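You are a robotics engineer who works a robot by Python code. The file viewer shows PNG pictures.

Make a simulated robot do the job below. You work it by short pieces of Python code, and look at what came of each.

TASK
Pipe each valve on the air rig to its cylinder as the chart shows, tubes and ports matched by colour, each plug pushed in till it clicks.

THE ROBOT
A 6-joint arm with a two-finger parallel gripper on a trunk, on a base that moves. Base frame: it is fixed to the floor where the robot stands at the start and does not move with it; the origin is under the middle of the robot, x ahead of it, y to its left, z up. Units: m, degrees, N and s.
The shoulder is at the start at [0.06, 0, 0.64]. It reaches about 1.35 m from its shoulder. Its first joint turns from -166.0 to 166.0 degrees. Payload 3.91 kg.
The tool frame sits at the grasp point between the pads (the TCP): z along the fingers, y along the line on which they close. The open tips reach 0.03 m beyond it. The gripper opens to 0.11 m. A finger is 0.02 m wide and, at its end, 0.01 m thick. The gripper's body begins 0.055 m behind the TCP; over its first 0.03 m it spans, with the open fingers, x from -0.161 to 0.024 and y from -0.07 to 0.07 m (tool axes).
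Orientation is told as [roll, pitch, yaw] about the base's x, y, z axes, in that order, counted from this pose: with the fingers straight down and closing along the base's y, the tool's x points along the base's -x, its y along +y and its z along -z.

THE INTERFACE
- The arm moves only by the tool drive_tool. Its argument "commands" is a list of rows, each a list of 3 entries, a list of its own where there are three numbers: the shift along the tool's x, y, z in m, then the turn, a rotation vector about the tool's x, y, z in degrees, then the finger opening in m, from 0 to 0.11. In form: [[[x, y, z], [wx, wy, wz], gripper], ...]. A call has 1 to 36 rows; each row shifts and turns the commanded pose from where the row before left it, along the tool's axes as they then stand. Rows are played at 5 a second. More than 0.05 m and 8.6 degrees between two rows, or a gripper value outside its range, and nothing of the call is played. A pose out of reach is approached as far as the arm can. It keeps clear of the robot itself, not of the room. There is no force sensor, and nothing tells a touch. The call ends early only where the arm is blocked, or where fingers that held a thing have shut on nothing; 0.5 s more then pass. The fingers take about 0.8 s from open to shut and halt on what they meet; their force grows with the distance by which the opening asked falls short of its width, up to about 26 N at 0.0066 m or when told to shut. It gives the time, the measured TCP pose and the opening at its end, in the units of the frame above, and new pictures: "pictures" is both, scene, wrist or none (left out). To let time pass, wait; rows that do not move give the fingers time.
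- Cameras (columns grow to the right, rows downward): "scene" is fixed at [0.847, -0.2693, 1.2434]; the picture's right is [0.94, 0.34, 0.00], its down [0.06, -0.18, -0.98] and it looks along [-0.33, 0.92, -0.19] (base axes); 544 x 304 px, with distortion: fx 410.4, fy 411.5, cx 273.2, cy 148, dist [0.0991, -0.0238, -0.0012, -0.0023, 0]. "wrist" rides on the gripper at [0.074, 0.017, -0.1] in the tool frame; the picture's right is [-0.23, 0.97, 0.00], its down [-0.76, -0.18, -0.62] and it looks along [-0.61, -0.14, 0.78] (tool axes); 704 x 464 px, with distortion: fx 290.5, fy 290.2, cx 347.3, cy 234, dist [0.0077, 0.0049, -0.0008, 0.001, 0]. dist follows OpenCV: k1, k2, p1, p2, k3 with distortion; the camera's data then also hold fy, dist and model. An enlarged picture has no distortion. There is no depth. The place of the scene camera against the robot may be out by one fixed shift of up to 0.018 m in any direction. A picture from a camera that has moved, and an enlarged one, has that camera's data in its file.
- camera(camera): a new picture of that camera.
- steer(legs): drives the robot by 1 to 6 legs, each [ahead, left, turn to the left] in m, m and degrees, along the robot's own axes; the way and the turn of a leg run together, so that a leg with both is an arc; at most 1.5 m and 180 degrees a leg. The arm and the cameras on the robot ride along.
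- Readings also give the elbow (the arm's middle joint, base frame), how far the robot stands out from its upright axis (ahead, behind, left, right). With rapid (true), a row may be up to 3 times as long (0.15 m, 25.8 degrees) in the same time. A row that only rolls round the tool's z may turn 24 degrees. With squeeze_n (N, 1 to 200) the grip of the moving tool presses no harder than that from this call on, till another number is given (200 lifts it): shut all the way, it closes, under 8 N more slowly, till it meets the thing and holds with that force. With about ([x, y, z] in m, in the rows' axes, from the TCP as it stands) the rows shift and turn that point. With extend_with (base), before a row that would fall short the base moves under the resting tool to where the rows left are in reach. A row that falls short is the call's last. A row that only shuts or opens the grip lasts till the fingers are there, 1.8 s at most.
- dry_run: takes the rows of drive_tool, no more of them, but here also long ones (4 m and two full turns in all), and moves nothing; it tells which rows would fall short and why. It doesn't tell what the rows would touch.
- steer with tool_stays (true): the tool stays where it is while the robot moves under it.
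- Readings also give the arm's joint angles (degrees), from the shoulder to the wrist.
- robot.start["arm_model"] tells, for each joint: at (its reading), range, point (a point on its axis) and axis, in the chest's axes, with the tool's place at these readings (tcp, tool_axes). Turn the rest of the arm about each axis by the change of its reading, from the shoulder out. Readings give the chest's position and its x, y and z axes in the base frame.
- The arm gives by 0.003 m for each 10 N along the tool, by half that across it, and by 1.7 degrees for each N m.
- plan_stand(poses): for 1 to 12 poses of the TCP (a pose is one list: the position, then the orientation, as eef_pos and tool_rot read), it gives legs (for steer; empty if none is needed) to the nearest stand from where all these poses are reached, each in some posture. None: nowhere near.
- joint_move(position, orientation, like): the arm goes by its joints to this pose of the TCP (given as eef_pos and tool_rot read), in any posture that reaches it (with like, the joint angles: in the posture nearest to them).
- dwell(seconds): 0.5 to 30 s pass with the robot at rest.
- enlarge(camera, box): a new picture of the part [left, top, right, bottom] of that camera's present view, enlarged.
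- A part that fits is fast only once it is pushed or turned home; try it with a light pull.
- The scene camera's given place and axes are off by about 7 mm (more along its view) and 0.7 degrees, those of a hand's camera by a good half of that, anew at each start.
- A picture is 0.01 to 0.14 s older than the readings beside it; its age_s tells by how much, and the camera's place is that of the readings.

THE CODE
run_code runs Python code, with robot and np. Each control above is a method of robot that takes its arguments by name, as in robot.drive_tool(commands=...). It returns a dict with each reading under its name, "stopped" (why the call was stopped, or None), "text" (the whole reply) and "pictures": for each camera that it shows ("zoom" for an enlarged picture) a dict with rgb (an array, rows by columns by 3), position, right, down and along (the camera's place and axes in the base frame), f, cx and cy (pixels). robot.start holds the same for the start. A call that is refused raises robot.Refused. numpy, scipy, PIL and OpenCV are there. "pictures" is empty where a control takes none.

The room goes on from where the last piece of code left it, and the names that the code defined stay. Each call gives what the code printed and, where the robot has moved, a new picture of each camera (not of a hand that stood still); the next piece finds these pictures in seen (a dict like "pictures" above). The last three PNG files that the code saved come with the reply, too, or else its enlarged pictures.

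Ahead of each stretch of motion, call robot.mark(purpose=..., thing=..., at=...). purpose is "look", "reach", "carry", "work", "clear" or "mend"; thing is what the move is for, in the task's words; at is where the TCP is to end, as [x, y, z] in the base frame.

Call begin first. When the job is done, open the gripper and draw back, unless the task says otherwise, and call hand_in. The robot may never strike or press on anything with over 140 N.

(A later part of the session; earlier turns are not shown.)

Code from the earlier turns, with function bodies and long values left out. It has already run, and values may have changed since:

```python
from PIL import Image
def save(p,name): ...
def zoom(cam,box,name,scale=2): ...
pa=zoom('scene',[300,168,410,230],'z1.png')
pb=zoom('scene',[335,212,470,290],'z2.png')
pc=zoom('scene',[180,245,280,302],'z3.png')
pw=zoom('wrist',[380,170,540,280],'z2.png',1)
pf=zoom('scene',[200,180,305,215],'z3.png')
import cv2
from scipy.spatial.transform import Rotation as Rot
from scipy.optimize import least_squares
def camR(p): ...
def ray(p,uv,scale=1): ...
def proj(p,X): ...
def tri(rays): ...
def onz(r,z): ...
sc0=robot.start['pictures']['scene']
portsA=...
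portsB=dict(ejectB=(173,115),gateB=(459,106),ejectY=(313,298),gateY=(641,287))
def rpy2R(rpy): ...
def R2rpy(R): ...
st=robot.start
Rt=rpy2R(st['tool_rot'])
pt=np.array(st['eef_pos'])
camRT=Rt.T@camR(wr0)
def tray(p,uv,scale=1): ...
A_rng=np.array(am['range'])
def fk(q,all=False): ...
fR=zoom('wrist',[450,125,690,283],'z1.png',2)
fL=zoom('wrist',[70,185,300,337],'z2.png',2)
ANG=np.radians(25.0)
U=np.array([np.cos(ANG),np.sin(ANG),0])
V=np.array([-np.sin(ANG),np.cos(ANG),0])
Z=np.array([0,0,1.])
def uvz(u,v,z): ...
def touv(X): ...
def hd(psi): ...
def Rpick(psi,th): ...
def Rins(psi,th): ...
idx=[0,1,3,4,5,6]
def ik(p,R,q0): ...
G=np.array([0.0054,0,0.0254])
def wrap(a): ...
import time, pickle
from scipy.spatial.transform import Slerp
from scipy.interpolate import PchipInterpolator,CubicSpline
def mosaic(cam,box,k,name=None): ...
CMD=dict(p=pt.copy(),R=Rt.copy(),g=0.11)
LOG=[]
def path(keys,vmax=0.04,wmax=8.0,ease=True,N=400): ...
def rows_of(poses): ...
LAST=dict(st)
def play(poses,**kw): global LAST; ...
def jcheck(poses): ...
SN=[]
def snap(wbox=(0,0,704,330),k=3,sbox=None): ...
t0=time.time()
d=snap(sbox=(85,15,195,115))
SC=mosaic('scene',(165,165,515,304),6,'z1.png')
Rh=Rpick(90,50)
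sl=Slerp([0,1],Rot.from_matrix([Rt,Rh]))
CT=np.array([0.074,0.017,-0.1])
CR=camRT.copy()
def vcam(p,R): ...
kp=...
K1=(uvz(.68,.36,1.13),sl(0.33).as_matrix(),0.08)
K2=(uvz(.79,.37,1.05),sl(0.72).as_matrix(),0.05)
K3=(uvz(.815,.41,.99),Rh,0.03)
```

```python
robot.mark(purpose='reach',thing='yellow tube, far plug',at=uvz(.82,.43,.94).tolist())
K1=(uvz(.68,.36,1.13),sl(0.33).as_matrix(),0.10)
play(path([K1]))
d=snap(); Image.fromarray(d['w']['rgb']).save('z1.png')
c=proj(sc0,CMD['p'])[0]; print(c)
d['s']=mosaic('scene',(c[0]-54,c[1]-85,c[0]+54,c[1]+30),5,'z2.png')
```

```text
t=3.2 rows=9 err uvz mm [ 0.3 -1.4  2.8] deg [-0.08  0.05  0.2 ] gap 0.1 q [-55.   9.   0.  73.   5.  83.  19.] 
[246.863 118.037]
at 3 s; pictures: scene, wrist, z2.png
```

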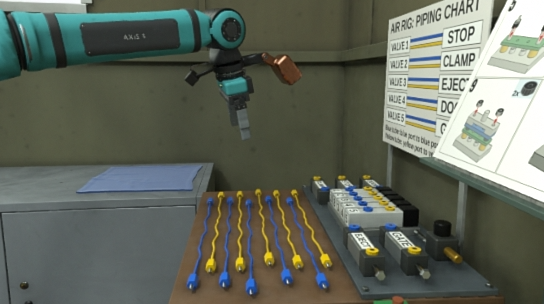

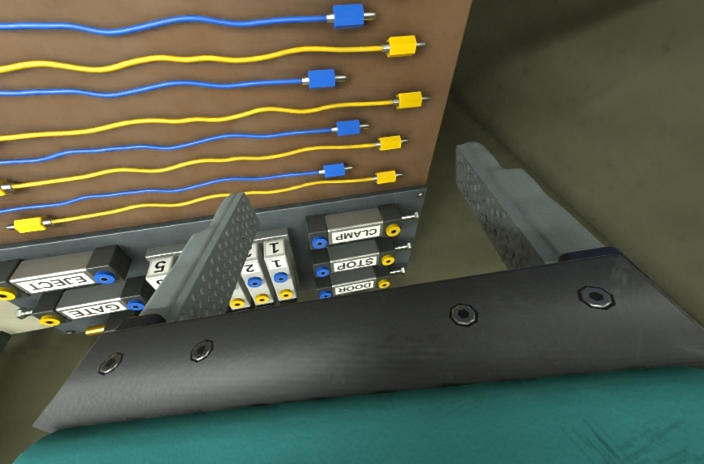

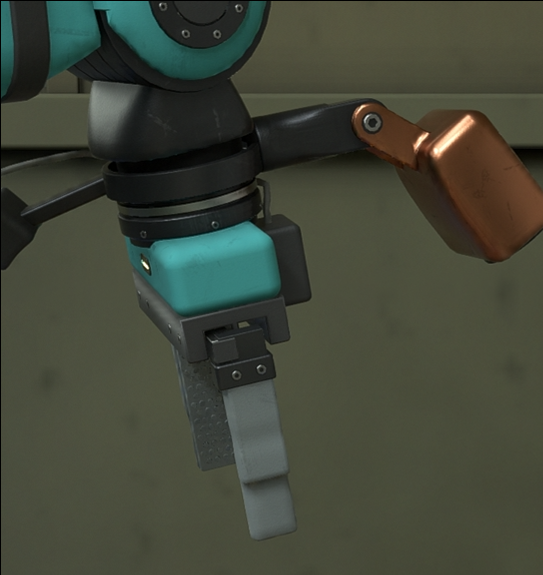

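View /workdir/runs/start0/z1.png

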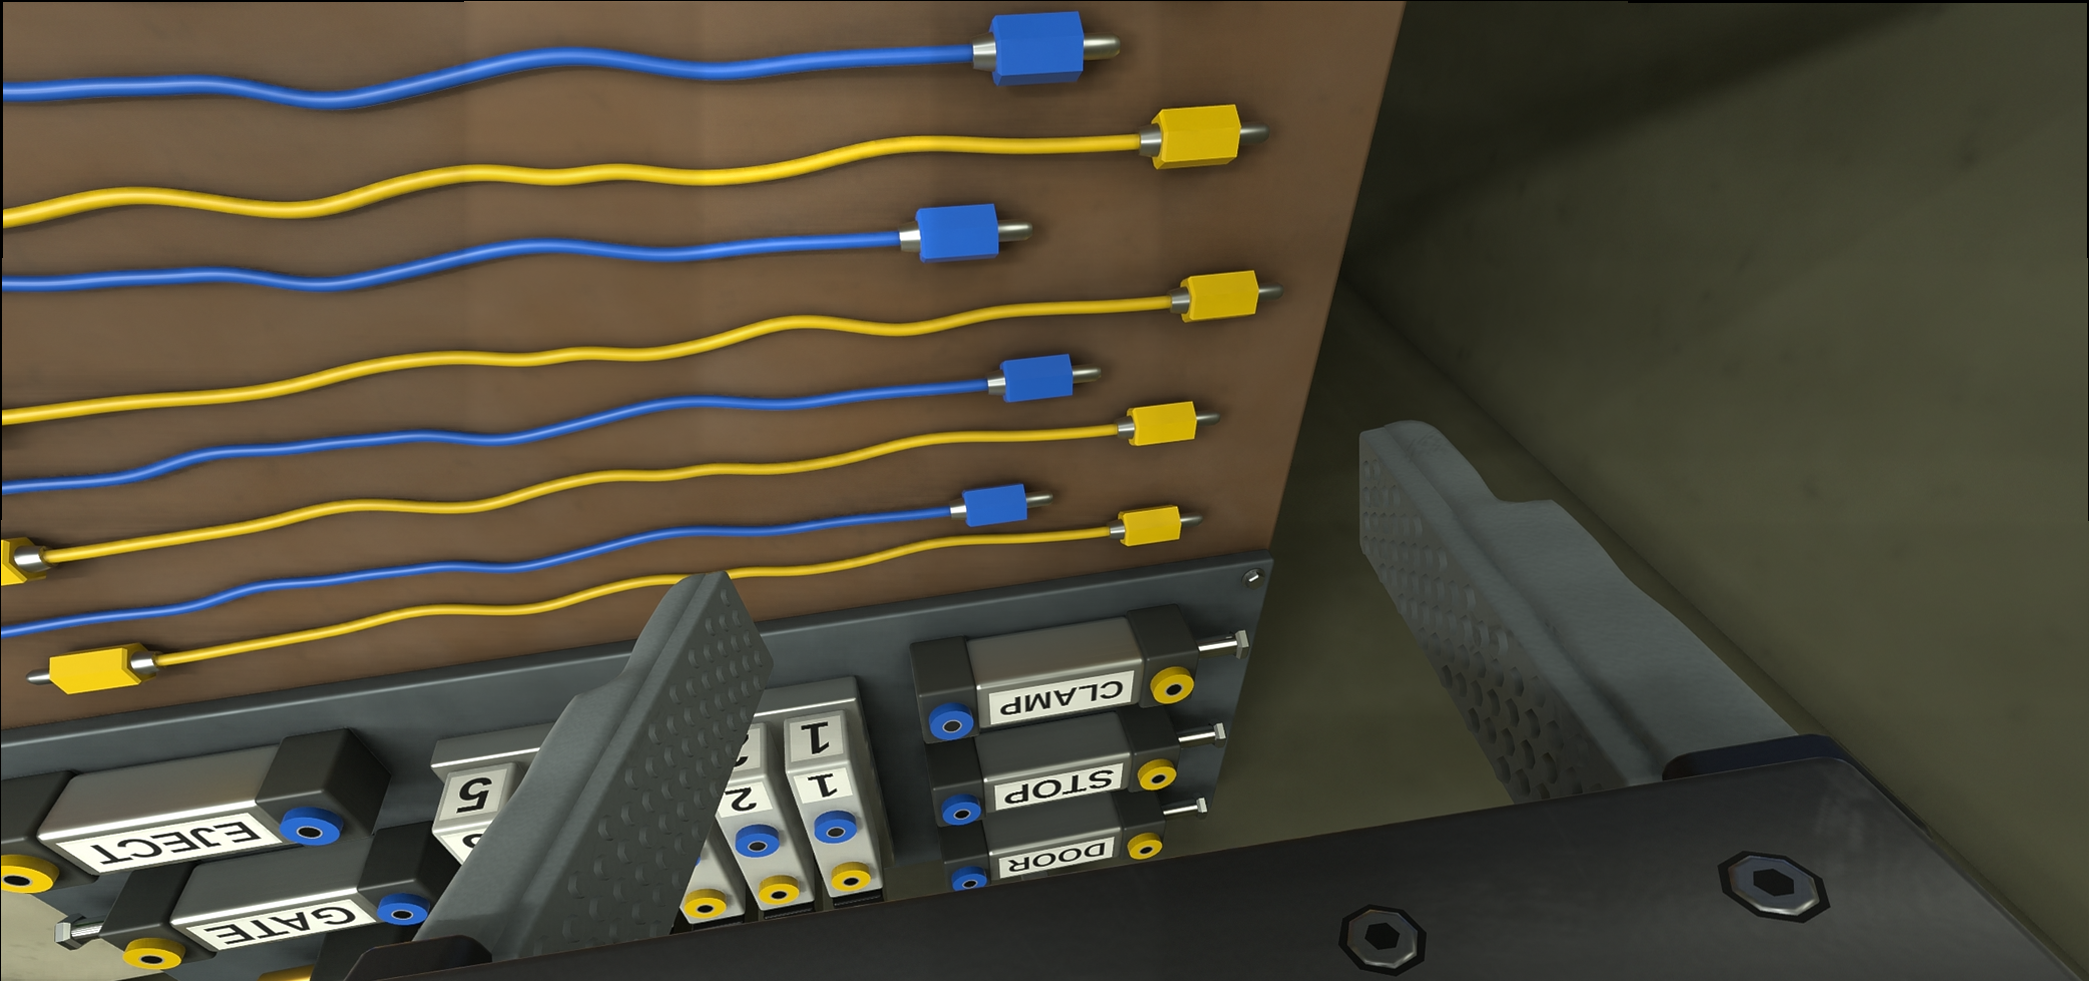

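```python
def poses_of(d):
    r=d['r'];out={}
    out['eef']=(np.array(r['eef_pos']),rpy2R(r['tool_rot']))
    R=camR(d['w'])@CR.T; out['cam']=(d['w']['position']-R@CT,R)
    out['fk']=fk(r['joint angles'])
    return out
def show(d):
    for k,(p,R) in poses_of(d).items(): print(k,np.round(touv(p-d['cp'])*1e3,1),np.round(touv(np.degrees(Rot.from_matrix(R@d['cR'].T).as_rotvec())),2))
for d in SN: show(d)
print(LAST['text'])
d['s2']=mosaic('scene',(170,50,260,100),6,'z2.png')
```

```text
eef [0. 0. 0.] [0. 0. 0.]
cam [0.8 0.  0.6] [-0.  0.  0.]
fk [-1.3 -1.4  2.1] [ 0.08 -0.09  0.13]
eef [ 0.3 -1.4  2.8] [-0.08  0.05  0.2 ]
cam [ 0.5 -1.5  2.9] [-0.08  0.07  0.09]
fk [-3.2 -1.1  4.4] [-0.05 -0.06  0.09]
time: 3.2
eef_pos: [0.465, 0.6125, 1.1328]
tool_rot: [9.9, -11.7, 35.5]
finger_gap: 0.1
joint angles: [-55.2, 9.4, 0.0, 73.3, 5.4, 82.9, 18.8]
elbow: [0.1409, 0.117, 1.2176]
joints allow a turn about the tool's z of: [150.0, -190.0]
robot x, y, heading: [-0.0031, -0.0013, -0.2]
stands out: [0.614, 0.305, 0.707, 0.305]
chest position: [0.0602, 0.0013, 0.6389]
chest axes: [[1.0, 0.0, -0.0025], [0.0, 1.0, -0.0023], [0.0025, 0.0023, 1.0]]
at 3 s; pictures: z2.png
```

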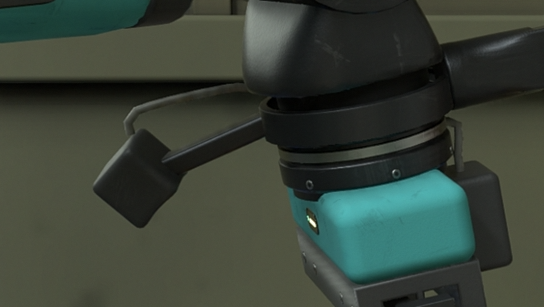

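```python
K2=(uvz(.79,.37,1.055),sl(0.72).as_matrix(),0.07)
play(path([K2]))
d=snap(); Image.fromarray(d['w']['rgb']).save('z1.png')
c=proj(sc0,CMD['p'])[0]; print(c)
d['s']=mosaic('scene',(c[0]-54,c[1]-85,c[0]+54,c[1]+30),5,'z2.png'); show(d)
```

```text
t=5.3 rows=7 err uvz mm [-1.6 -1.2  1.8] deg [-0.17 -0.35  0.15] gap 0.0701 q [-48.  16.   0.  75.  25.  70. -38.] 
[292.4515 147.8952]
eef [-1.6 -1.2  1.8] [-0.17 -0.35  0.15]
cam [-0.3  0.4  3.1] [-0.04 -0.21  0.09]
fk [-4.5 -1.2  5.7] [-0.08 -0.44  0.12]
at 5 s; pictures: scene, wrist, z2.png
```

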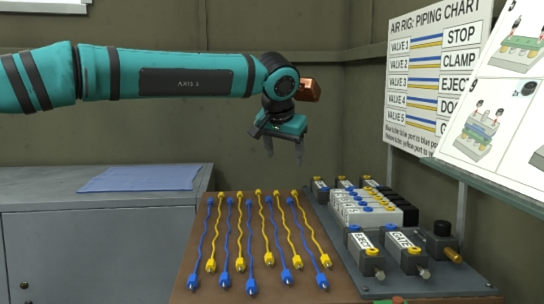

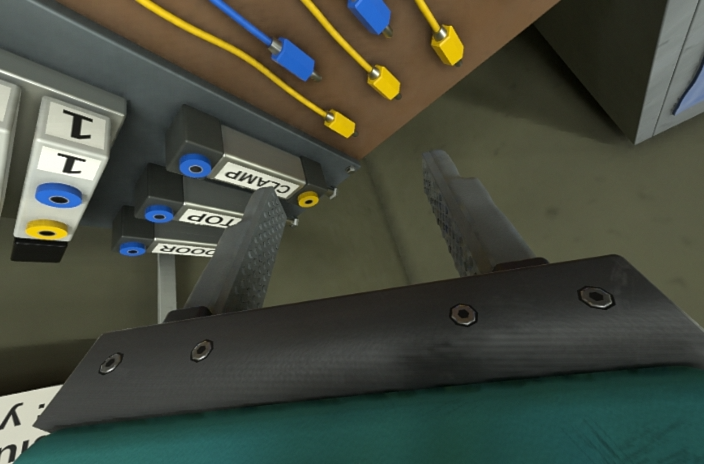

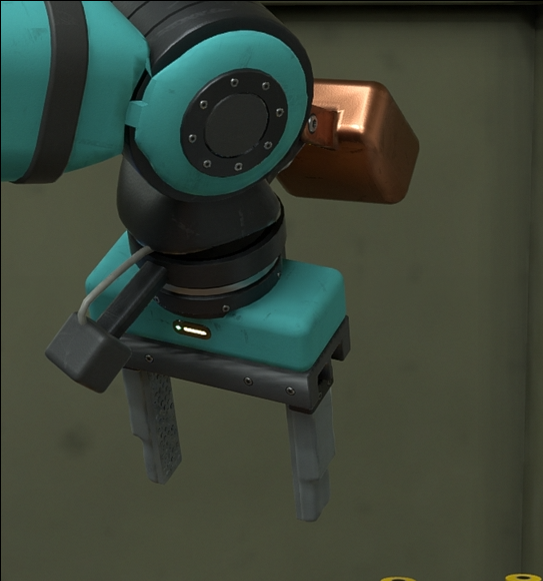

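View /workdir/runs/start0/z1.png

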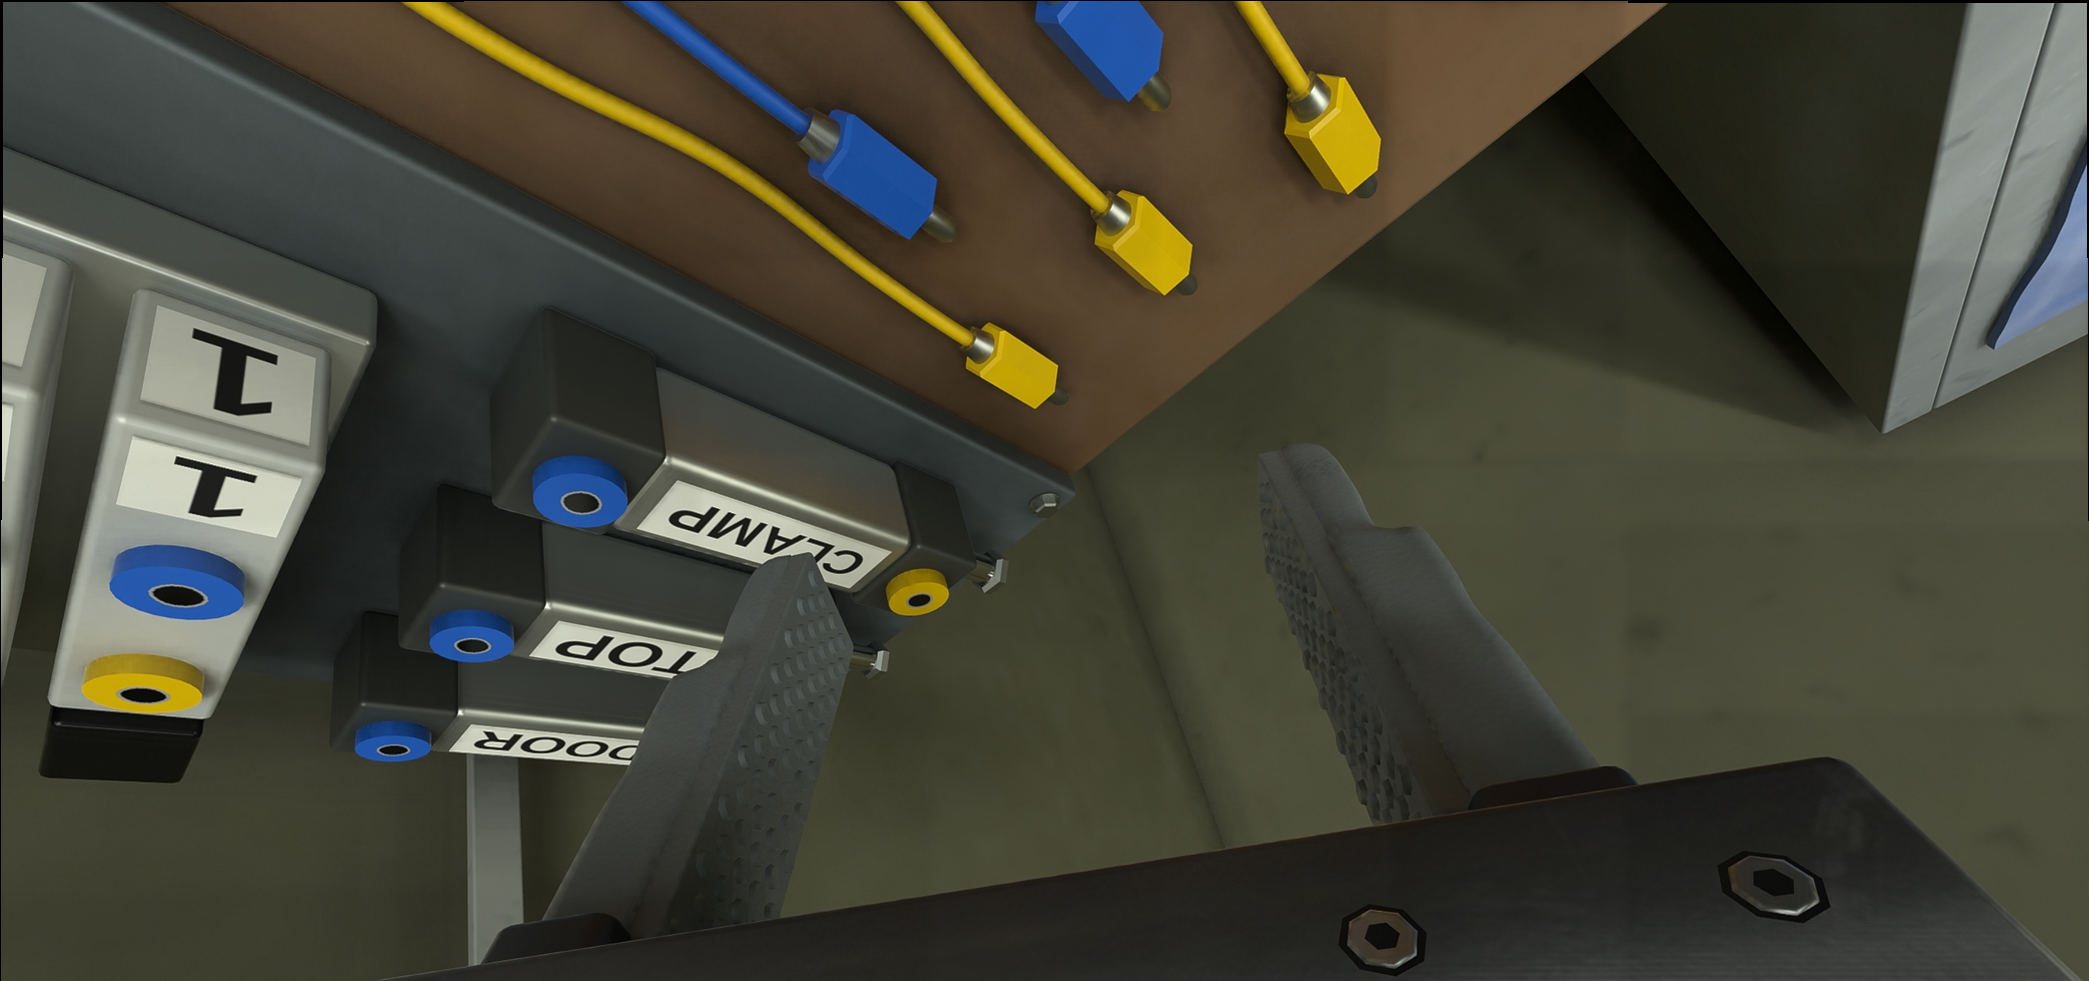

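```python
from scipy.ndimage import map_coordinates,gaussian_filter1d
from scipy.spatial import ConvexHull
def hole(P,uv,rad=25):
    """centre of the dark hole near uv"""
    x,y=int(round(uv[0])),int(round(uv[1]));H,Wd=P['rgb'].shape[:2]
    x0,y0=max(0,x-rad),max(0,y-rad); im=P['rgb'][y0:y+rad+1,x0:x+rad+1].astype(np.float32)
    if im.shape[0]<5 or im.shape[1]<5: return None
    g=cv2.resize(im@np.array([.299,.587,.114],np.float32),None,fx=4,fy=4,interpolation=cv2.INTER_CUBIC)
    cx,cy=int((x-x0)*4+2),int((y-y0)*4+2)
    if not(0<=cx<g.shape[1] and 0<=cy<g.shape[0]): return None
    v=np.median(g[max(0,cy-4):cy+5,max(0,cx-4):cx+5])
    n,lab=cv2.connectedComponents((g<v+28).astype(np.uint8),connectivity=4); l=lab[cy,cx]
    if l==0: return None
    m=lab==l
    if m[0].any() or m[-1].any() or m[:,0].any() or m[:,-1].any(): return None
    ys,xs=np.nonzero(m); return np.array([(xs.mean()+.5)/4-.5+x0,(ys.mean()+.5)/4-.5+y0])
OBS={}
def conv(pfrom,uv,pto,s=1):
    o,d_=ray(pfrom,uv,s); return proj(pto,o+d_)[0]
o={}
for n,s in portsA.items(): o[n]=hole(SC,conv(pa,s,SC,2))
for n,s in portsB.items(): o[n]=hole(SC,conv(pb,s,SC,2))
OBS['S']=o
g1=dict(clampB=(952,726),clampY=(1173,690),stopB=(961,814),stopY=(1157,779),doorB=(969,884),doorY=(1145,849),v1B=(835,832),v2B=(757,846),v1Y=(850,881),v2Y=(778,895),v3Y=(704,909),ejectB=(309,832),ejectY=(17,880),gateB=(401,914),gateY=(151,959))
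g2=dict(clampB=(581,502),clampY=(919,600),stopB=(473,646),doorB=(394,749),v1B=(178,596),v1Y=(143,695))
OBS[1]={n:hole(SN[1]['w'],s) for n,s in g1.items()}
OBS[2]={n:hole(SN[2]['w'],s,40) for n,s in g2.items()}
for k,o in OBS.items(): print(k,{n:(None if v is None else np.round(v,1).tolist()) for n,v in o.items()})
for n in g2: print(n,touv(tri([ray(SN[i]['w'],OBS[i][n]) for i in (1,2)])[0]),tri([ray(SN[i]['w'],OBS[i][n]) for i in (1,2)])[1])
Image.fromarray(SC['rgb']).save('z1.png')
```

```text
S {'clampY': [926.0, 77.2], 'stopY': [1077.9, 73.5], 'doorY': [1228.0, 69.7], 'clampB': [973.8, 140.0], 'stopB': [1140.3, 135.5], 'doorB': [1304.9, 131.0], 'v1B': [1121.4, 143.4], 'v2B': [1146.8, 169.6], 'v3B': [1174.1, 197.7], 'v4B': [1203.5, 228.0], 'v5B': [1235.5, 261.3], 'v1Y': [1235.2, 140.3], 'v2Y': [1264.7, 166.2], 'v3Y': [1296.5, 194.1], 'v4Y': [1330.7, 224.0], 'v5Y': [1367.9, 257.0], 'ejectB': [1151.3, 372.8], 'gateB': [1371.8, 365.6], 'ejectY': [1259.0, 514.5], 'gateY': [1512.1, 504.9]}
1 {'clampB': [951.7, 725.8], 'clampY': [1173.5, 689.3], 'stopB': [961.6, 813.9], 'stopY': [1158.0, 778.6], 'doorB': [969.5, 883.5], 'doorY': [1145.7, 849.8], 'v1B': [835.3, 831.9], 'v2B': [757.0, 845.9], 'v1Y': [850.6, 881.1], 'v2Y': [778.5, 894.6], 'v3Y': [704.7, 908.5], 'ejectB': [309.0, 831.9], 'ejectY': [16.4, 880.2], 'gateB': [401.8, 914.2], 'gateY': [151.2, 959.2]}
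2 {'clampB': [580.9, 502.4], 'clampY': [918.9, 600.0], 'stopB': [472.2, 645.5], 'doorB': [393.1, 749.8], 'v1B': [178.0, 595.5], 'v1Y': [142.9, 695.1]}
clampB [0.8926 0.3539 0.9596] [0.00021810788110599455, 0.00021810788110595699]
clampY [0.8911 0.4585 0.9617] [0.0004154570397603721, 0.00041545703976026473]
stopB [0.9638 0.3531 0.9595] [0.0006737852712176127, 0.0006737852712176683]
doorB [1.0336 0.3521 0.9601] [0.001056847610806191, 0.0010568476108060712]
v1B [0.942  0.2916 0.9716] [0.0006666228056828983, 0.0006666228056830068]
v1Y [0.986  0.2912 0.9731] [0.0009932942354020217, 0.0009932942354020254]
at 5 s; pictures: none, as the robot has not moved
```

```python
DIM=dict(Rc=0.0092,L=0.024,c=0.001)
def hexverts(Rc,L,c):
    # local: z along the axis toward the tip, origin at the front face; corners on +-y
    a=np.radians(90+60*np.arange(6));ring=np.stack([np.cos(a),np.sin(a),0*a],1)
    return np.r_[ring*Rc,ring*Rc+[0,0,-L+c],ring*(Rc-c)+[0,0,-L]]
def Rlying(psi):
    a=hd(psi);return np.array([-Z,np.cross(a,-Z),a]).T
def chroma(P,col):
    key='ch'+col
    if key not in P:
        im=P['rgb'].astype(np.float32)
        P[key]=(im[...,1]-im[...,2]) if col=='Y' else (im[...,2]-im[...,0])
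        P[key+'n']=P[key]/(im[...,1 if col=='Y' else 2]+12)
    return P[key],P[key+'n']
def sil_points(P,Vw,col,srch=8,step=4):
    """edge points along the hull of projected vertices Vw -> (i,j,x,y)"""
    uv=proj(P,Vw);ch,chn=chroma(P,col);H,Wd=ch.shape
    hv=ConvexHull(uv).vertices;out=[];thr=0.58 if col=='Y' else 0.42
    for i,j in zip(hv,np.roll(hv,-1)):
        e=uv[j]-uv[i];l=np.linalg.norm(e)
        if l<7: continue
        n=np.array([e[1],-e[0]])/l
        for s in np.arange(3,l-2.5,step):
            c=uv[i]+e*s/l;t=np.arange(-srch-4,srch+4.01,0.25);pts=c+t[:,None]*n
            if pts.min()<3 or pts[:,0].max()>Wd-4 or pts[:,1].max()>H-4: continue
            pn=map_coordinates(chn,pts.T[::-1],order=1);ins=pn>thr
            k=np.nonzero(ins[:-1]&~ins[1:])[0];k=k[(k>=14)&(k<len(t)-15)]
            if len(k)==0: continue
            k=k[np.argmin(abs(t[k]))]
            pr=map_coordinates(ch,pts.T[::-1],order=1);hi=pr[k-14:k-9].mean();lo=pr[k+9:k+14].mean()
            if hi-lo<20: continue
            seg=pr[k-10:k+11];fr=np.clip((seg-lo)/(hi-lo),0,1).sum()
            x=c+(t[k-10]-0.125+fr*0.25)*n;out.append((i,j,x[0],x[1]))
    return np.array(out).reshape(-1,4)
def sil_res(P,Vw,E):
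    uv=proj(P,Vw);a=uv[E[:,0].astype(int)];b=uv[E[:,1].astype(int)];e=b-a;d_=E[:,2:]-a
    return (d_[:,0]*e[:,1]-d_[:,1]*e[:,0])/np.linalg.norm(e,axis=1)
def setcam(P,pos,M):
    Q=dict(P);Q.update(position=pos,right=M[:,0],down=M[:,1],along=M[:,2]);return Q
def fit_lying(P,uv,col,z=0.92,psi=90,freez=False):
    X=onz(ray(P,uv),z)+hd(psi)*0.012;x=np.r_[touv(X),psi];HV=hexverts(**DIM);chroma(P,col)
    W_=lambda x: uvz(*x[:3])+HV@Rlying(x[3]).T
    for s in (14,10,6,3):
        E=sil_points(P,W_(x),col,s)
        if len(E)<6: return None,None
        x=least_squares(lambda x_: np.r_[sil_res(P,W_(x_),E),(x_[2]-z)/(0.005 if freez else 0.00005),(x_[3]-psi)/20],x,loss='soft_l1',f_scale=0.5,x_scale=[1e-3,1e-3,1e-3,1]).x
    return x,E
# plug centres in the views: index 1..10, f/n end
cS={}
farS=[(108,345),(217,283),(311,341),(410,277),(505,366),(603,255),(711,328),(792,268),(930,345),(979,263)]
nearS=[(140,390),(335,225),(485,375),(655,213),(776,453),(970,155)]
PO={}
for i,s in enumerate(farS): PO[('S',i+1,'f')]=conv(pf,s,SC,2)
for i,s in enumerate(nearS): PO[('S',i+1,'n')]=conv(pc,s,SC,2)
for i,s in zip((7,8,9,10),[(860,830),(892,785),(966,843),(979,782)]): PO[('S',i,'n')]=conv(sc0,s,SC,3)
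for i,s in enumerate([(168,146),(329,119),(233,232),(385,208),(229,337),(477,271),(342,381),(482,362)]): PO[(0,i+1,'f')]=conv(pw,s,SN[0]['w'])
for i,s in zip(range(3,11),[(1037,47),(1196,135),(957,232),(1219,295),(1036,378),(1161,422),(994,505),(1149,525)]): PO[(1,i,'f')]=np.array(s)
PO[(1,10,'n')]=np.array((98,668))
for i,s in zip((6,8,9,10),[(1332,133),(1143,242),(872,175),(1012,365)]): PO[(2,i,'f')]=np.array(s)
colof=lambda i:'B' if i%2 else 'Y'
view=lambda k: SC if k=='S' else SN[k]['w']
EO={};X0={}
for (k,i,e),uv in PO.items():
    x,E=fit_lying(view(k),uv,colof(i),psi=90 if e=='f' else -90,freez=True)
    if x is None: print(k,i,e,'none');continue
    r=sil_res(view(k),uvz(*x[:3])+hexverts(**DIM)@Rlying(x[3]).T,E)
    print(k,i,e,np.round(x,4),len(E),round(np.median(abs(r)),2));EO[(k,i,e)]=E;X0[(i,e)]=x
```

```text
S 1 f [ 0.58    0.5313  0.8764 88.6103] 21 0.09
S 2 f [ 0.6071  0.598   0.8723 89.3034] 26 0.48
S 3 f [ 0.6342  0.5396  0.8737 89.319 ] 22 0.26
S 4 f [ 0.662   0.5948  0.8733 90.106 ] 26 0.41
S 5 f [ 0.6862  0.5181  0.8713 89.8992] 26 0.48
S 6 f [ 0.7184  0.6151  0.8723 90.8091] 27 0.41
S 7 f [ 0.7448  0.5529  0.869  91.3231] 28 0.53
S 8 f [ 0.7723  0.5999  0.8717 90.783 ] 28 0.36
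S 9 f [ 0.8028  0.5209  0.8735 91.0894] 28 0.4
S 10 f [ 0.8259  0.587   0.8758 90.7305] 28 0.26
S 1 n [  0.5763   0.0533   0.8842 -91.0297] 53 0.5
S 2 n [  0.6036   0.112    0.8818 -90.4902] 45 0.46
S 3 n [  0.6305   0.0546   0.8834 -90.244 ] 51 0.43
S 4 n [  0.6583   0.123    0.8758 -89.1576] 34 0.32
S 5 n [  0.6756   0.0242   0.8848 -90.6399] 53 0.49
S 6 n [  0.7174   0.1633   0.8639 -85.5345] 35 0.46
S 7 n [  0.7411   0.0654   0.8768 -87.5585] 41 0.52
S 8 n [  0.7698   0.1252   0.8744 -87.094 ] 41 0.72
S 9 n [  0.7986   0.0352   0.8834 -87.9921] 50 0.76
S 10 n [  0.8211   0.1067   0.8842 -88.4784] 45 0.44
0 1 f [ 0.6231  0.4151  0.8936 91.9361] 31 0.79
0 2 f [ 0.642   0.4704  0.904  94.6957] 33 1.13
0 3 f [ 0.6806  0.4136  0.8882 93.2919] 27 0.97
0 4 f [ 0.6979  0.4695  0.8993 96.448 ] 30 1.21
0 5 f [ 0.7372  0.3832  0.8823 93.3594] 25 0.82
0 6 f [ 0.7512  0.4863  0.9009 89.4355] 30 1.41
0 7 f [ 0.7912  0.4121  0.8853 94.833 ] 24 0.94
0 8 f [ 0.8022  0.4685  0.8993 96.1261] 27 0.9
1 3 f [ 0.6538  0.4204  0.9029 89.6574] 45 0.24
1 4 f [ 0.6868  0.4822  0.8841 89.694 ] 49 0.11
1 5 f [ 0.7172  0.3986  0.8667 89.0754] 40 0.12
1 6 f [ 0.7461  0.5018  0.8797 89.4891] 41 0.08
1 7 f [ 0.764   0.421   0.896  88.7195] 42 0.55
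1 8 f [ 0.7963  0.4794  0.8879 89.6396] 37 0.07
1 9 f [ 0.8228  0.4011  0.8953 86.1024] 37 1.2
1 10 f [ 0.8551  0.4805  0.8838 89.5374] 30 0.24
1 10 n [  0.8557  -0.0138   0.8786 -91.152 ] 45 0.2
2 6 f [ 0.7277  0.4936  0.9081 89.789 ] 66 1.46
2 8 f [ 0.782   0.4851  0.8995 89.2842] 53 0.3
2 9 f [ 0.8163  0.4139  0.8909 89.0365] 66 0.26
2 10 f [ 0.8368  0.4827  0.9014 89.159 ] 46 0.07
at 5 s; pictures: none, as the robot has not moved
```

```python
DIM=dict(Rc=0.0081,L=0.022,c=0.001)
CT=np.array([0.0738,0.0172,-0.1003])
for (k,i,e),uv in PO.items():
    x,E=fit_lying(view(k),uv,colof(i),psi=90 if e=='f' else -90,freez=True); EO[(k,i,e)]=E;X0[(i,e)]=x
class Par:
    def __init__(s): s.ix={};s.x=[];s.sc=[]
    def add(s,n,v,sc):
        v=np.atleast_1d(np.array(v,float));s.ix[n]=slice(len(s.x),len(s.x)+len(v));s.x+=list(v);s.sc+=list(np.broadcast_to(sc,len(v)))
rv=lambda w: Rot.from_rotvec(np.radians(w)).as_matrix()
PN=list(portsA)+list(portsB)
def meanpose(d):
    ps=poses_of(d);p=(ps['eef'][0]+ps['cam'][0])/2;R=Rot.from_matrix([ps['eef'][1],ps['cam'][1]]).mean().as_matrix();return p,R
SOL={}
def BA(iters=2,verbose=True):
    global SOL
    views=sorted({k for k in OBS if k!='S'}|{k[0] for k in EO if k[0]!='S'})
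    pr=Par();gv=lambda n,v:SOL.get(n,v)
    s6=[1e-3]*3+[.1]*3
    pr.add('he',gv('he',np.zeros(6)),s6);pr.add('S',gv('S',np.zeros(6)),s6);pr.add('dim',gv('dim',[DIM['Rc'],DIM['L'],DIM['c']]),1e-4)
    pr.add('zs',gv('zs',[.92,.96,.972]),1e-3);pr.add('pp',gv('pp',np.zeros(2)),.1)
    for k in views: pr.add(('v',k),gv(('v',k),np.zeros(6)),s6)
    for n in PN: pr.add(n,gv(n,touv(onz(ray(SC,OBS['S'][n]),.972 if n[0]=='v' else .96))[:2]+[.025,0]),1e-3)
    for k,x in X0.items(): pr.add(k,gv(k,[x[0],x[1],x[3]]),[1e-3,1e-3,1])
    MP={k:meanpose(SN[k]) for k in views}
    def cams(g):
        C={'S':setcam(SC,SC['position']+g('S')[:3],rv(g('S')[3:])@camR(SC))}
        for k in views:
            p,R=MP[k];dv=g(('v',k));R=rv(dv[3:])@R;p=p+dv[:3]
            C[k]=setcam(SN[k]['w'],p+R@(CT+g('he')[:3]),R@rv(g('he')[3:])@CR)
        return C
    def plugW(g,i,e):
        a=g((i,e));return uvz(a[0],a[1],g('zs')[0])+hexverts(*g('dim'))@Rlying(a[2]).T
    def f(x,parts=False):
        g=lambda n:x[pr.ix[n]];C=cams(g);r1=[];r2=[]
        for k,o in OBS.items():
            ns=[n for n in o if o[n] is not None]
            X=np.array([uvz(*g(n),g('zs')[2 if n[0]=='v' else 1]) for n in ns])
            r1.append((proj(C[k],X)-np.array([o[n] for n in ns])).ravel())
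        for (k,i,e),E in EO.items():
            r=sil_res(C[k],plugW(g,i,e),E);r2.append(r)
        r1=np.concatenate(r1);r2=np.concatenate(r2)
        if parts: return r1,r2
        rob=lambda r,s: r/np.sqrt(np.sqrt(1+(r/s)**2))
        return np.concatenate([rob(r1,1)/0.4,rob(r2,.5)/1.2,g('he')/np.array([.003]*3+[.3]*3),g('S')/np.array([.015]*3+[.7]*3),g('pp'),[(g('dim')[2]-.001)/.001]]+[g(('v',k))/np.array([.0009]*3+[.12]*3) for k in views])
    x=np.array(pr.x)
    for it in range(iters):
        s=least_squares(f,x,x_scale=pr.sc,max_nfev=25);x=s.x;g=lambda n:x[pr.ix[n]];C=cams(g)
        if it<iters-1:
            for (k,i,e) in EO: chroma(view(k),colof(i)); EO[(k,i,e)]=sil_points(setcam(view(k),C[k]['position'],camR(C[k])),plugW(g,i,e),colof(i),3)
    SOL={n:x[s_].copy() for n,s_ in pr.ix.items()};cov=np.sqrt(np.diag(np.linalg.inv(s.jac.T@s.jac)))
    r1,r2=f(x,True);print('rms ports',r1.std(),'med sil',np.median(abs(r2)))
    for n in ['he','S','dim','zs']+[('v',k) for k in views]+((PN+list(X0)) if verbose else []): print(n,SOL[n],'+-',cov[pr.ix[n]])
    return C
t0=time.time();C=BA(3);print(time.time()-t0, SOL['dim']*1e3)
```

```text
rms ports 0.08105205857886232 med sil 0.2431324481761552
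he [-0.0031 -0.0017  0.0016 -0.0522 -0.12    0.3753] +- [0.0019 0.0017 0.0028 0.0924 0.0876 0.1784]
S [ 0.0144 -0.0033 -0.0013  0.5253  0.4548 -0.4201] +- [0.0047 0.0068 0.0028 0.0224 0.0325 0.1872]
dim [0.008  0.0238 0.0004] +- [0.0001 0.0002 0.0002]
zs [0.9233 0.9659 0.98  ] +- [0.0035 0.0033 0.0033]
('v', 0) [ 0.0001 -0.0003  0.0002 -0.0226 -0.0169 -0.0362] +- [0.0008 0.0008 0.0008 0.1047 0.0961 0.0921]
('v', 1) [-0.0001  0.0001 -0.0002  0.0137 -0.0369 -0.0856] +- [0.0007 0.0007 0.0006 0.0819 0.0843 0.0789]
('v', 2) [-0.0001  0.0002  0.     -0.0393  0.032   0.0835] +- [0.0008 0.0008 0.0007 0.0902 0.0873 0.0847]
clampY [0.8893 0.4542] +- [0.0018 0.0017]
stopY [0.9576 0.453 ] +- [0.0021 0.0018]
doorY [1.0258 0.4518] +- [0.0025 0.002 ]
clampB [0.8876 0.3517] +- [0.0019 0.002 ]
stopB [0.9559 0.3505] +- [0.0022 0.0021]
doorB [1.0243 0.3494] +- [0.0026 0.0022]
v1B [0.9309 0.2916] +- [0.0021 0.0023]
v2B [0.9304 0.2564] +- [0.0022 0.0024]
v3B [0.9298 0.2212] +- [0.0022 0.0026]
v4B [0.9293 0.1862] +- [0.0023 0.0028]
v5B [0.9286 0.1507] +- [0.0024 0.003 ]
v1Y [0.9751 0.2909] +- [0.0024 0.0023]
v2Y [0.9746 0.2557] +- [0.0024 0.0025]
v3Y [0.974  0.2205] +- [0.0024 0.0027]
v4Y [0.9735 0.1856] +- [0.0025 0.0029]
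v5Y [0.9729 0.1501] +- [0.0026 0.003 ]
ejectB [0.8836 0.0921] +- [0.0023 0.0032]
gateB [0.9518 0.091 ] +- [0.0026 0.0033]
ejectY [ 0.8819 -0.0105] +- [0.0025 0.0038]
gateY [ 0.9502 -0.0116] +- [0.0028 0.0038]
(1, 'f') [ 0.6051  0.4158 89.1853] +- [0.0013 0.0016 0.811 ]
(2, 'f') [ 0.6305  0.466  89.2737] +- [0.0012 0.0015 0.7956]
(3, 'f') [ 0.6543  0.415  89.0231] +- [0.0013 0.0016 0.4107]
(4, 'f') [ 0.6797  0.4649 89.2423] +- [0.0012 0.0015 0.4989]
(5, 'f') [ 0.7006  0.3887 88.5159] +- [0.0013 0.0017 0.6324]
(6, 'f') [ 0.7303  0.48   89.2372] +- [0.0012 0.0015 0.3641]
(7, 'f') [ 0.7527  0.4134 89.117 ] +- [0.0014 0.0016 0.6805]
(8, 'f') [ 0.7781  0.4632 89.2579] +- [0.0014 0.0015 0.4033]
(9, 'f') [ 0.805   0.395  89.3549] +- [0.0015 0.0017 0.3904]
(10, 'f') [ 0.8275  0.4624 89.1055] +- [0.0015 0.0016 0.5382]
(1, 'n') [  0.5986  -0.013  -90.4962] +- [0.0023 0.0037 0.4299]
(2, 'n') [  0.6239   0.0368 -90.4383] +- [0.0021 0.0034 0.4601]
(3, 'n') [  0.6478  -0.0139 -90.5177] +- [0.0022 0.0037 0.4311]
(4, 'n') [  0.6731   0.0359 -90.5151] +- [0.0021 0.0034 0.5343]
(5, 'n') [  0.6883  -0.0401 -91.3955] +- [0.0023 0.0038 0.4157]
(6, 'n') [  0.7238   0.0509 -90.4132] +- [0.002  0.0033 0.604 ]
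(7, 'n') [  0.7462  -0.0156 -90.5848] +- [0.0022 0.0037 0.543 ]
(8, 'n') [  0.7715   0.0342 -90.5039] +- [0.0022 0.0035 0.584 ]
(9, 'n') [  0.7992  -0.0338 -90.4925] +- [0.0024 0.0038 0.5168]
(10, 'n') [  0.8207   0.0337 -90.6501] +- [0.0023 0.0035 0.4933]
29.67283272743225 [ 8.0406 23.8291  0.3804]
at 5 s; pictures: none, as the robot has not moved
```

```python
from PIL import ImageDraw
def crop(P,c,r=60,s=4,gain=1.0,pts=None,grid=20):
    x0,y0=int(c[0]-r),int(c[1]-r)
    im=Image.fromarray(np.clip(P['rgb']*gain,0,255).astype(np.uint8)).crop((x0,y0,x0+2*r,y0+2*r)).resize((2*r*s,2*r*s),Image.BICUBIC);dr=ImageDraw.Draw(im)
    if grid:
        for x in range((x0//grid+1)*grid,x0+2*r,grid): X=(x-x0+.5)*s;dr.line([X,0,X,8],fill='red');dr.text((X+2,8),str(x),fill='red')
        for y in range((y0//grid+1)*grid,y0+2*r,grid): Y=(y-y0+.5)*s;dr.line([0,Y,8,Y],fill='red');dr.text((10,Y-4),str(y),fill='red')
    if pts is not None:
        for p in pts: X,Y=(p[0]-x0+.5)*s,(p[1]-y0+.5)*s;dr.ellipse([X-1.5,Y-1.5,X+1.5,Y+1.5],fill='red')
    return im
def sheet(ims,name,nc=3):
    w=max(i.width for i in ims);h=max(i.height for i in ims);S_=Image.new('RGB',(w*min(nc,len(ims)),h*((len(ims)+nc-1)//nc)))
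    for k,i in enumerate(ims): S_.paste(i,(k%nc*w,k//nc*h))
    S_.save(name)
# corners: (view, side, x sign) -> pixel
FC={(0,1,1):conv(fR,(127,103),SN[0]['w'],2),(0,1,-1):conv(fR,(123,323),SN[0]['w'],2),(0,-1,1):conv(fL,(998,54),SN[0]['w'],2),(0,-1,-1):conv(fL,(1101,235),SN[0]['w'],2),
(1,1,1):(1360,432),(1,1,-1):(1360,549),(1,-1,1):(726,570),(1,-1,-1):(774,662),(2,1,1):(1258,453),(2,1,-1):(1265,565),(2,-1,1):(812,552),(2,-1,-1):(854,647)}
def tipc(gap,s,xs,hw=0.01,zt=0.03): return np.array([xs*hw,s*gap/2,zt])
def tcam(P,he): return setcam(P,CT+he[:3],rv(he[3:])@CR)
def ff(x):
    return np.concatenate([(proj(tcam(SN[k]['w'],x[:6]),tipc(SN[k]['r']['finger_gap']+x[7],s,xs,x[6]))[0]-uv) for (k,s,xs),uv in FC.items()]+[(x[3:6]-SOL['he'][3:])/0.12])
s=least_squares(ff,np.r_[SOL['he'],.01,0],x_scale=[1e-3]*3+[.1]*3+[1e-3]*2);print(s.x,np.round(s.fun,1),np.sqrt(np.diag(np.linalg.inv(s.jac.T@s.jac))));hf=s.x
ims=[]
for sd in (1,-1):
  for k in (0,1,2):
    pts=proj(tcam(SN[k]['w'],hf[:6]),np.array([tipc(SN[k]['r']['finger_gap']+hf[7],sd,xs,hf[6],z) for xs in (1,-1) for z in (0.03,.025,.02,.015,.01)]))
    ims.append(crop(SN[k]['w'],pts[[0,5]].mean(0),85,3,1.6,pts))
sheet(ims,'z1.png')
```

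```text
[-0.0051 -0.0016  0.0064 -0.0089 -0.1241  0.2694  0.0096  0.0008] [ 0.3  0.7 -0.1  2.8  0.6 -0.   0.3  1.9 -0.1 -0.4  0.4 -3.6 -0.5 -0.2  0.3  0.3 -1.2  1.   0.8 -0.8 -0.7 -0.9  0.1 -0.6  0.4 -0.  -0.9] [0.0005 0.0003 0.0007 0.1037 0.1185 0.0686 0.0001 0.0005]
at 5 s; pictures: z1.png
```

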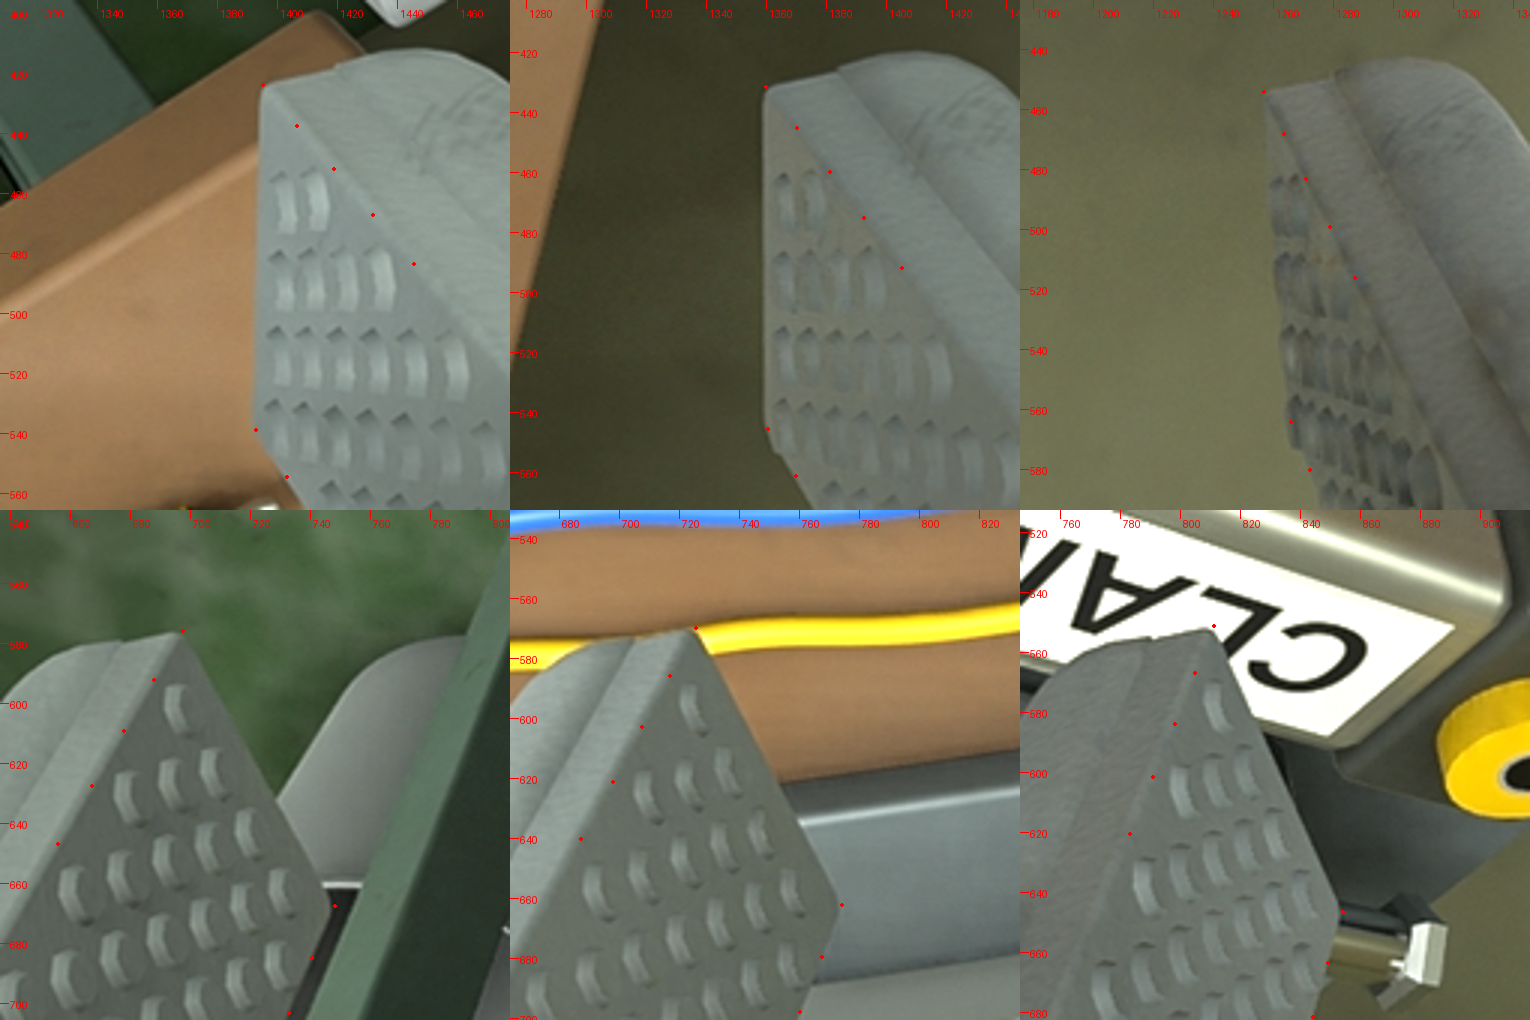

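```python
GO={}  # scene observations of tool-fixed points: (view, name)->pixel in SN[view]['s']
GW={}  # wrist observations of tool-fixed points: (view,name)->pixel
G0={}
def BA(iters=2,verbose=True):
    global SOL,HE,ZT,DIM,PORT,ZP
    views=sorted({k for k in OBS if k!='S'}|{k[0] for k in EO if k[0]!='S'})
    pr=Par();gv=lambda n,v:SOL.get(n,v)
    s6=[1e-3]*3+[.1]*3
    pr.add('he',gv('he',np.zeros(6)),s6);pr.add('S',gv('S',np.zeros(6)),s6);pr.add('dim',gv('dim',0),1e-4)
    pr.add('zs',gv('zs',[.92,.96,.972]),1e-3);pr.add('fg',gv('fg',[.0096,.0008,.029]),1e-3)
    for k in views: pr.add(('v',k),gv(('v',k),np.zeros(6)),s6)
    for n in PN: pr.add(n,SOL[n],1e-3)
    for k,x in X0.items(): pr.add(k,gv(k,[x[0],x[1],x[3]]),[1e-3,1e-3,1])
    for n,x in G0.items(): pr.add(n,gv(n,x),1e-3)
    MP={k:meanpose(SN[k]) for k in views}
    def cams(g):
        C={'S':setcam(SC,SC['position']+g('S')[:3],rv(g('S')[3:])@camR(SC))};T={}
        for k in views:
            p,R=MP[k];dv=g(('v',k));R=rv(dv[3:])@R;p=p+dv[:3];T[k]=(p,R)
            C[k]=setcam(SN[k]['w'],p+R@(CT+g('he')[:3]),R@rv(g('he')[3:])@CR)
        return C,T
    def plugW(g,i,e):
        a=g((i,e));return uvz(a[0],a[1],g('zs')[0])+hexverts(*g('dim'))@Rlying(a[2]).T
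    def f(x,parts=False):
        g=lambda n:x[pr.ix[n]];C,T=cams(g);r1=[];r2=[];fg=g('fg')
        for k,o in OBS.items():
            ns=[n for n in o if o[n] is not None]
            X=np.array([uvz(*g(n),g('zs')[2 if n[0]=='v' else 1]) for n in ns])
            r1.append((proj(C[k],X)-np.array([o[n] for n in ns])).ravel())
        for (k,i,e),E in EO.items(): r2.append(sil_res(C[k],plugW(g,i,e),E))
        r3=[proj(tcam(SN[k]['w'],g('he')),tipc(SN[k]['r']['finger_gap']+fg[1],s,xs,fg[0],fg[2]))[0]-uv for (k,s,xs),uv in FC.items()]
        r4=[proj(setcam(SN[k]['s'],C['S']['position'],camR(C['S'])),T[k][0]+T[k][1]@g(n))[0]-uv for (k,n),uv in GO.items()]+[proj(tcam(SN[k]['w'],g('he')),g(n))[0]-uv for (k,n),uv in GW.items()]+[np.zeros(1)]
        r1,r2,r3,r4=[np.concatenate(r) for r in (r1,r2,r3,r4)]
        if parts: return r1,r2,r3,r4
        rob=lambda r,s: r/np.sqrt(np.sqrt(1+(r/s)**2))
        return np.concatenate([rob(r1,1)/0.4,rob(r2,.5)/1.2,r3/2,r4/0.8,g('he')/np.array([.004]*3+[.3]*3),g('S')/np.array([.015]*3+[.7]*3),[(fg[2]-.029)/.003,(g('dim')[2]-.001)/.001]]+[g(('v',k))/np.array([.0008]*3+[.11]*3) for k in views]+[(g(n)-x_)/.02 for n,x_ in G0.items()])
    x=np.array(pr.x)
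    for it in range(iters):
        s=least_squares(f,x,x_scale=pr.sc,max_nfev=12);x=s.x;g=lambda n:x[pr.ix[n]];C,T=cams(g)
        if it<iters-1:
            for (k,i,e) in EO: chroma(view(k),colof(i)); EO[(k,i,e)]=sil_points(setcam(view(k),C[k]['position'],camR(C[k])),plugW(g,i,e),colof(i),3)
    SOL={n:x[s_].copy() for n,s_ in pr.ix.items()};cov=np.sqrt(np.diag(np.linalg.inv(s.jac.T@s.jac)))
    r1,r2,r3,r4=f(x,True);print('rms ports',r1.std(),'med sil',np.median(abs(r2)),'fing',r3.std(),'grip',np.round(r4,1))
    for n in ['he','S','dim','zs','fg']+list(G0)+[('v',k) for k in views]+((PN+list(X0)) if verbose else []): print(n,SOL[n],'+-',cov[pr.ix[n]])
    HE=SOL['he'];ZT=SOL['fg'][2];DIM=dict(zip(('Rc','L','c'),SOL['dim']));ZP=SOL['zs'][0]
    PORT={n:uvz(*SOL[n],SOL['zs'][2 if n[0]=='v' else 1]) for n in PN}
    return C,T
G0.update(scrA=[.018,.05,-.063],scrB=[.018,.028,-.063])
GW.update({(2,'scrA'):(1774,884),(2,'scrB'):(1383,937)})
sheet([crop(SN[2]['s'],(150,358),40,6,1.8,grid=10),crop(SN[2]['s'],(268,385),40,6,1.8,grid=10)],'z1.png')
pz=zoom('wrist',[90,310,230,400],'z2.png',1)
```

```text
z2.png 5.08 times; it has an f, cx and cy of its own 1477.0 1299.3 -383.4 (461, 704, 3)
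at 5 s; pictures: z1.png, z2.png
```

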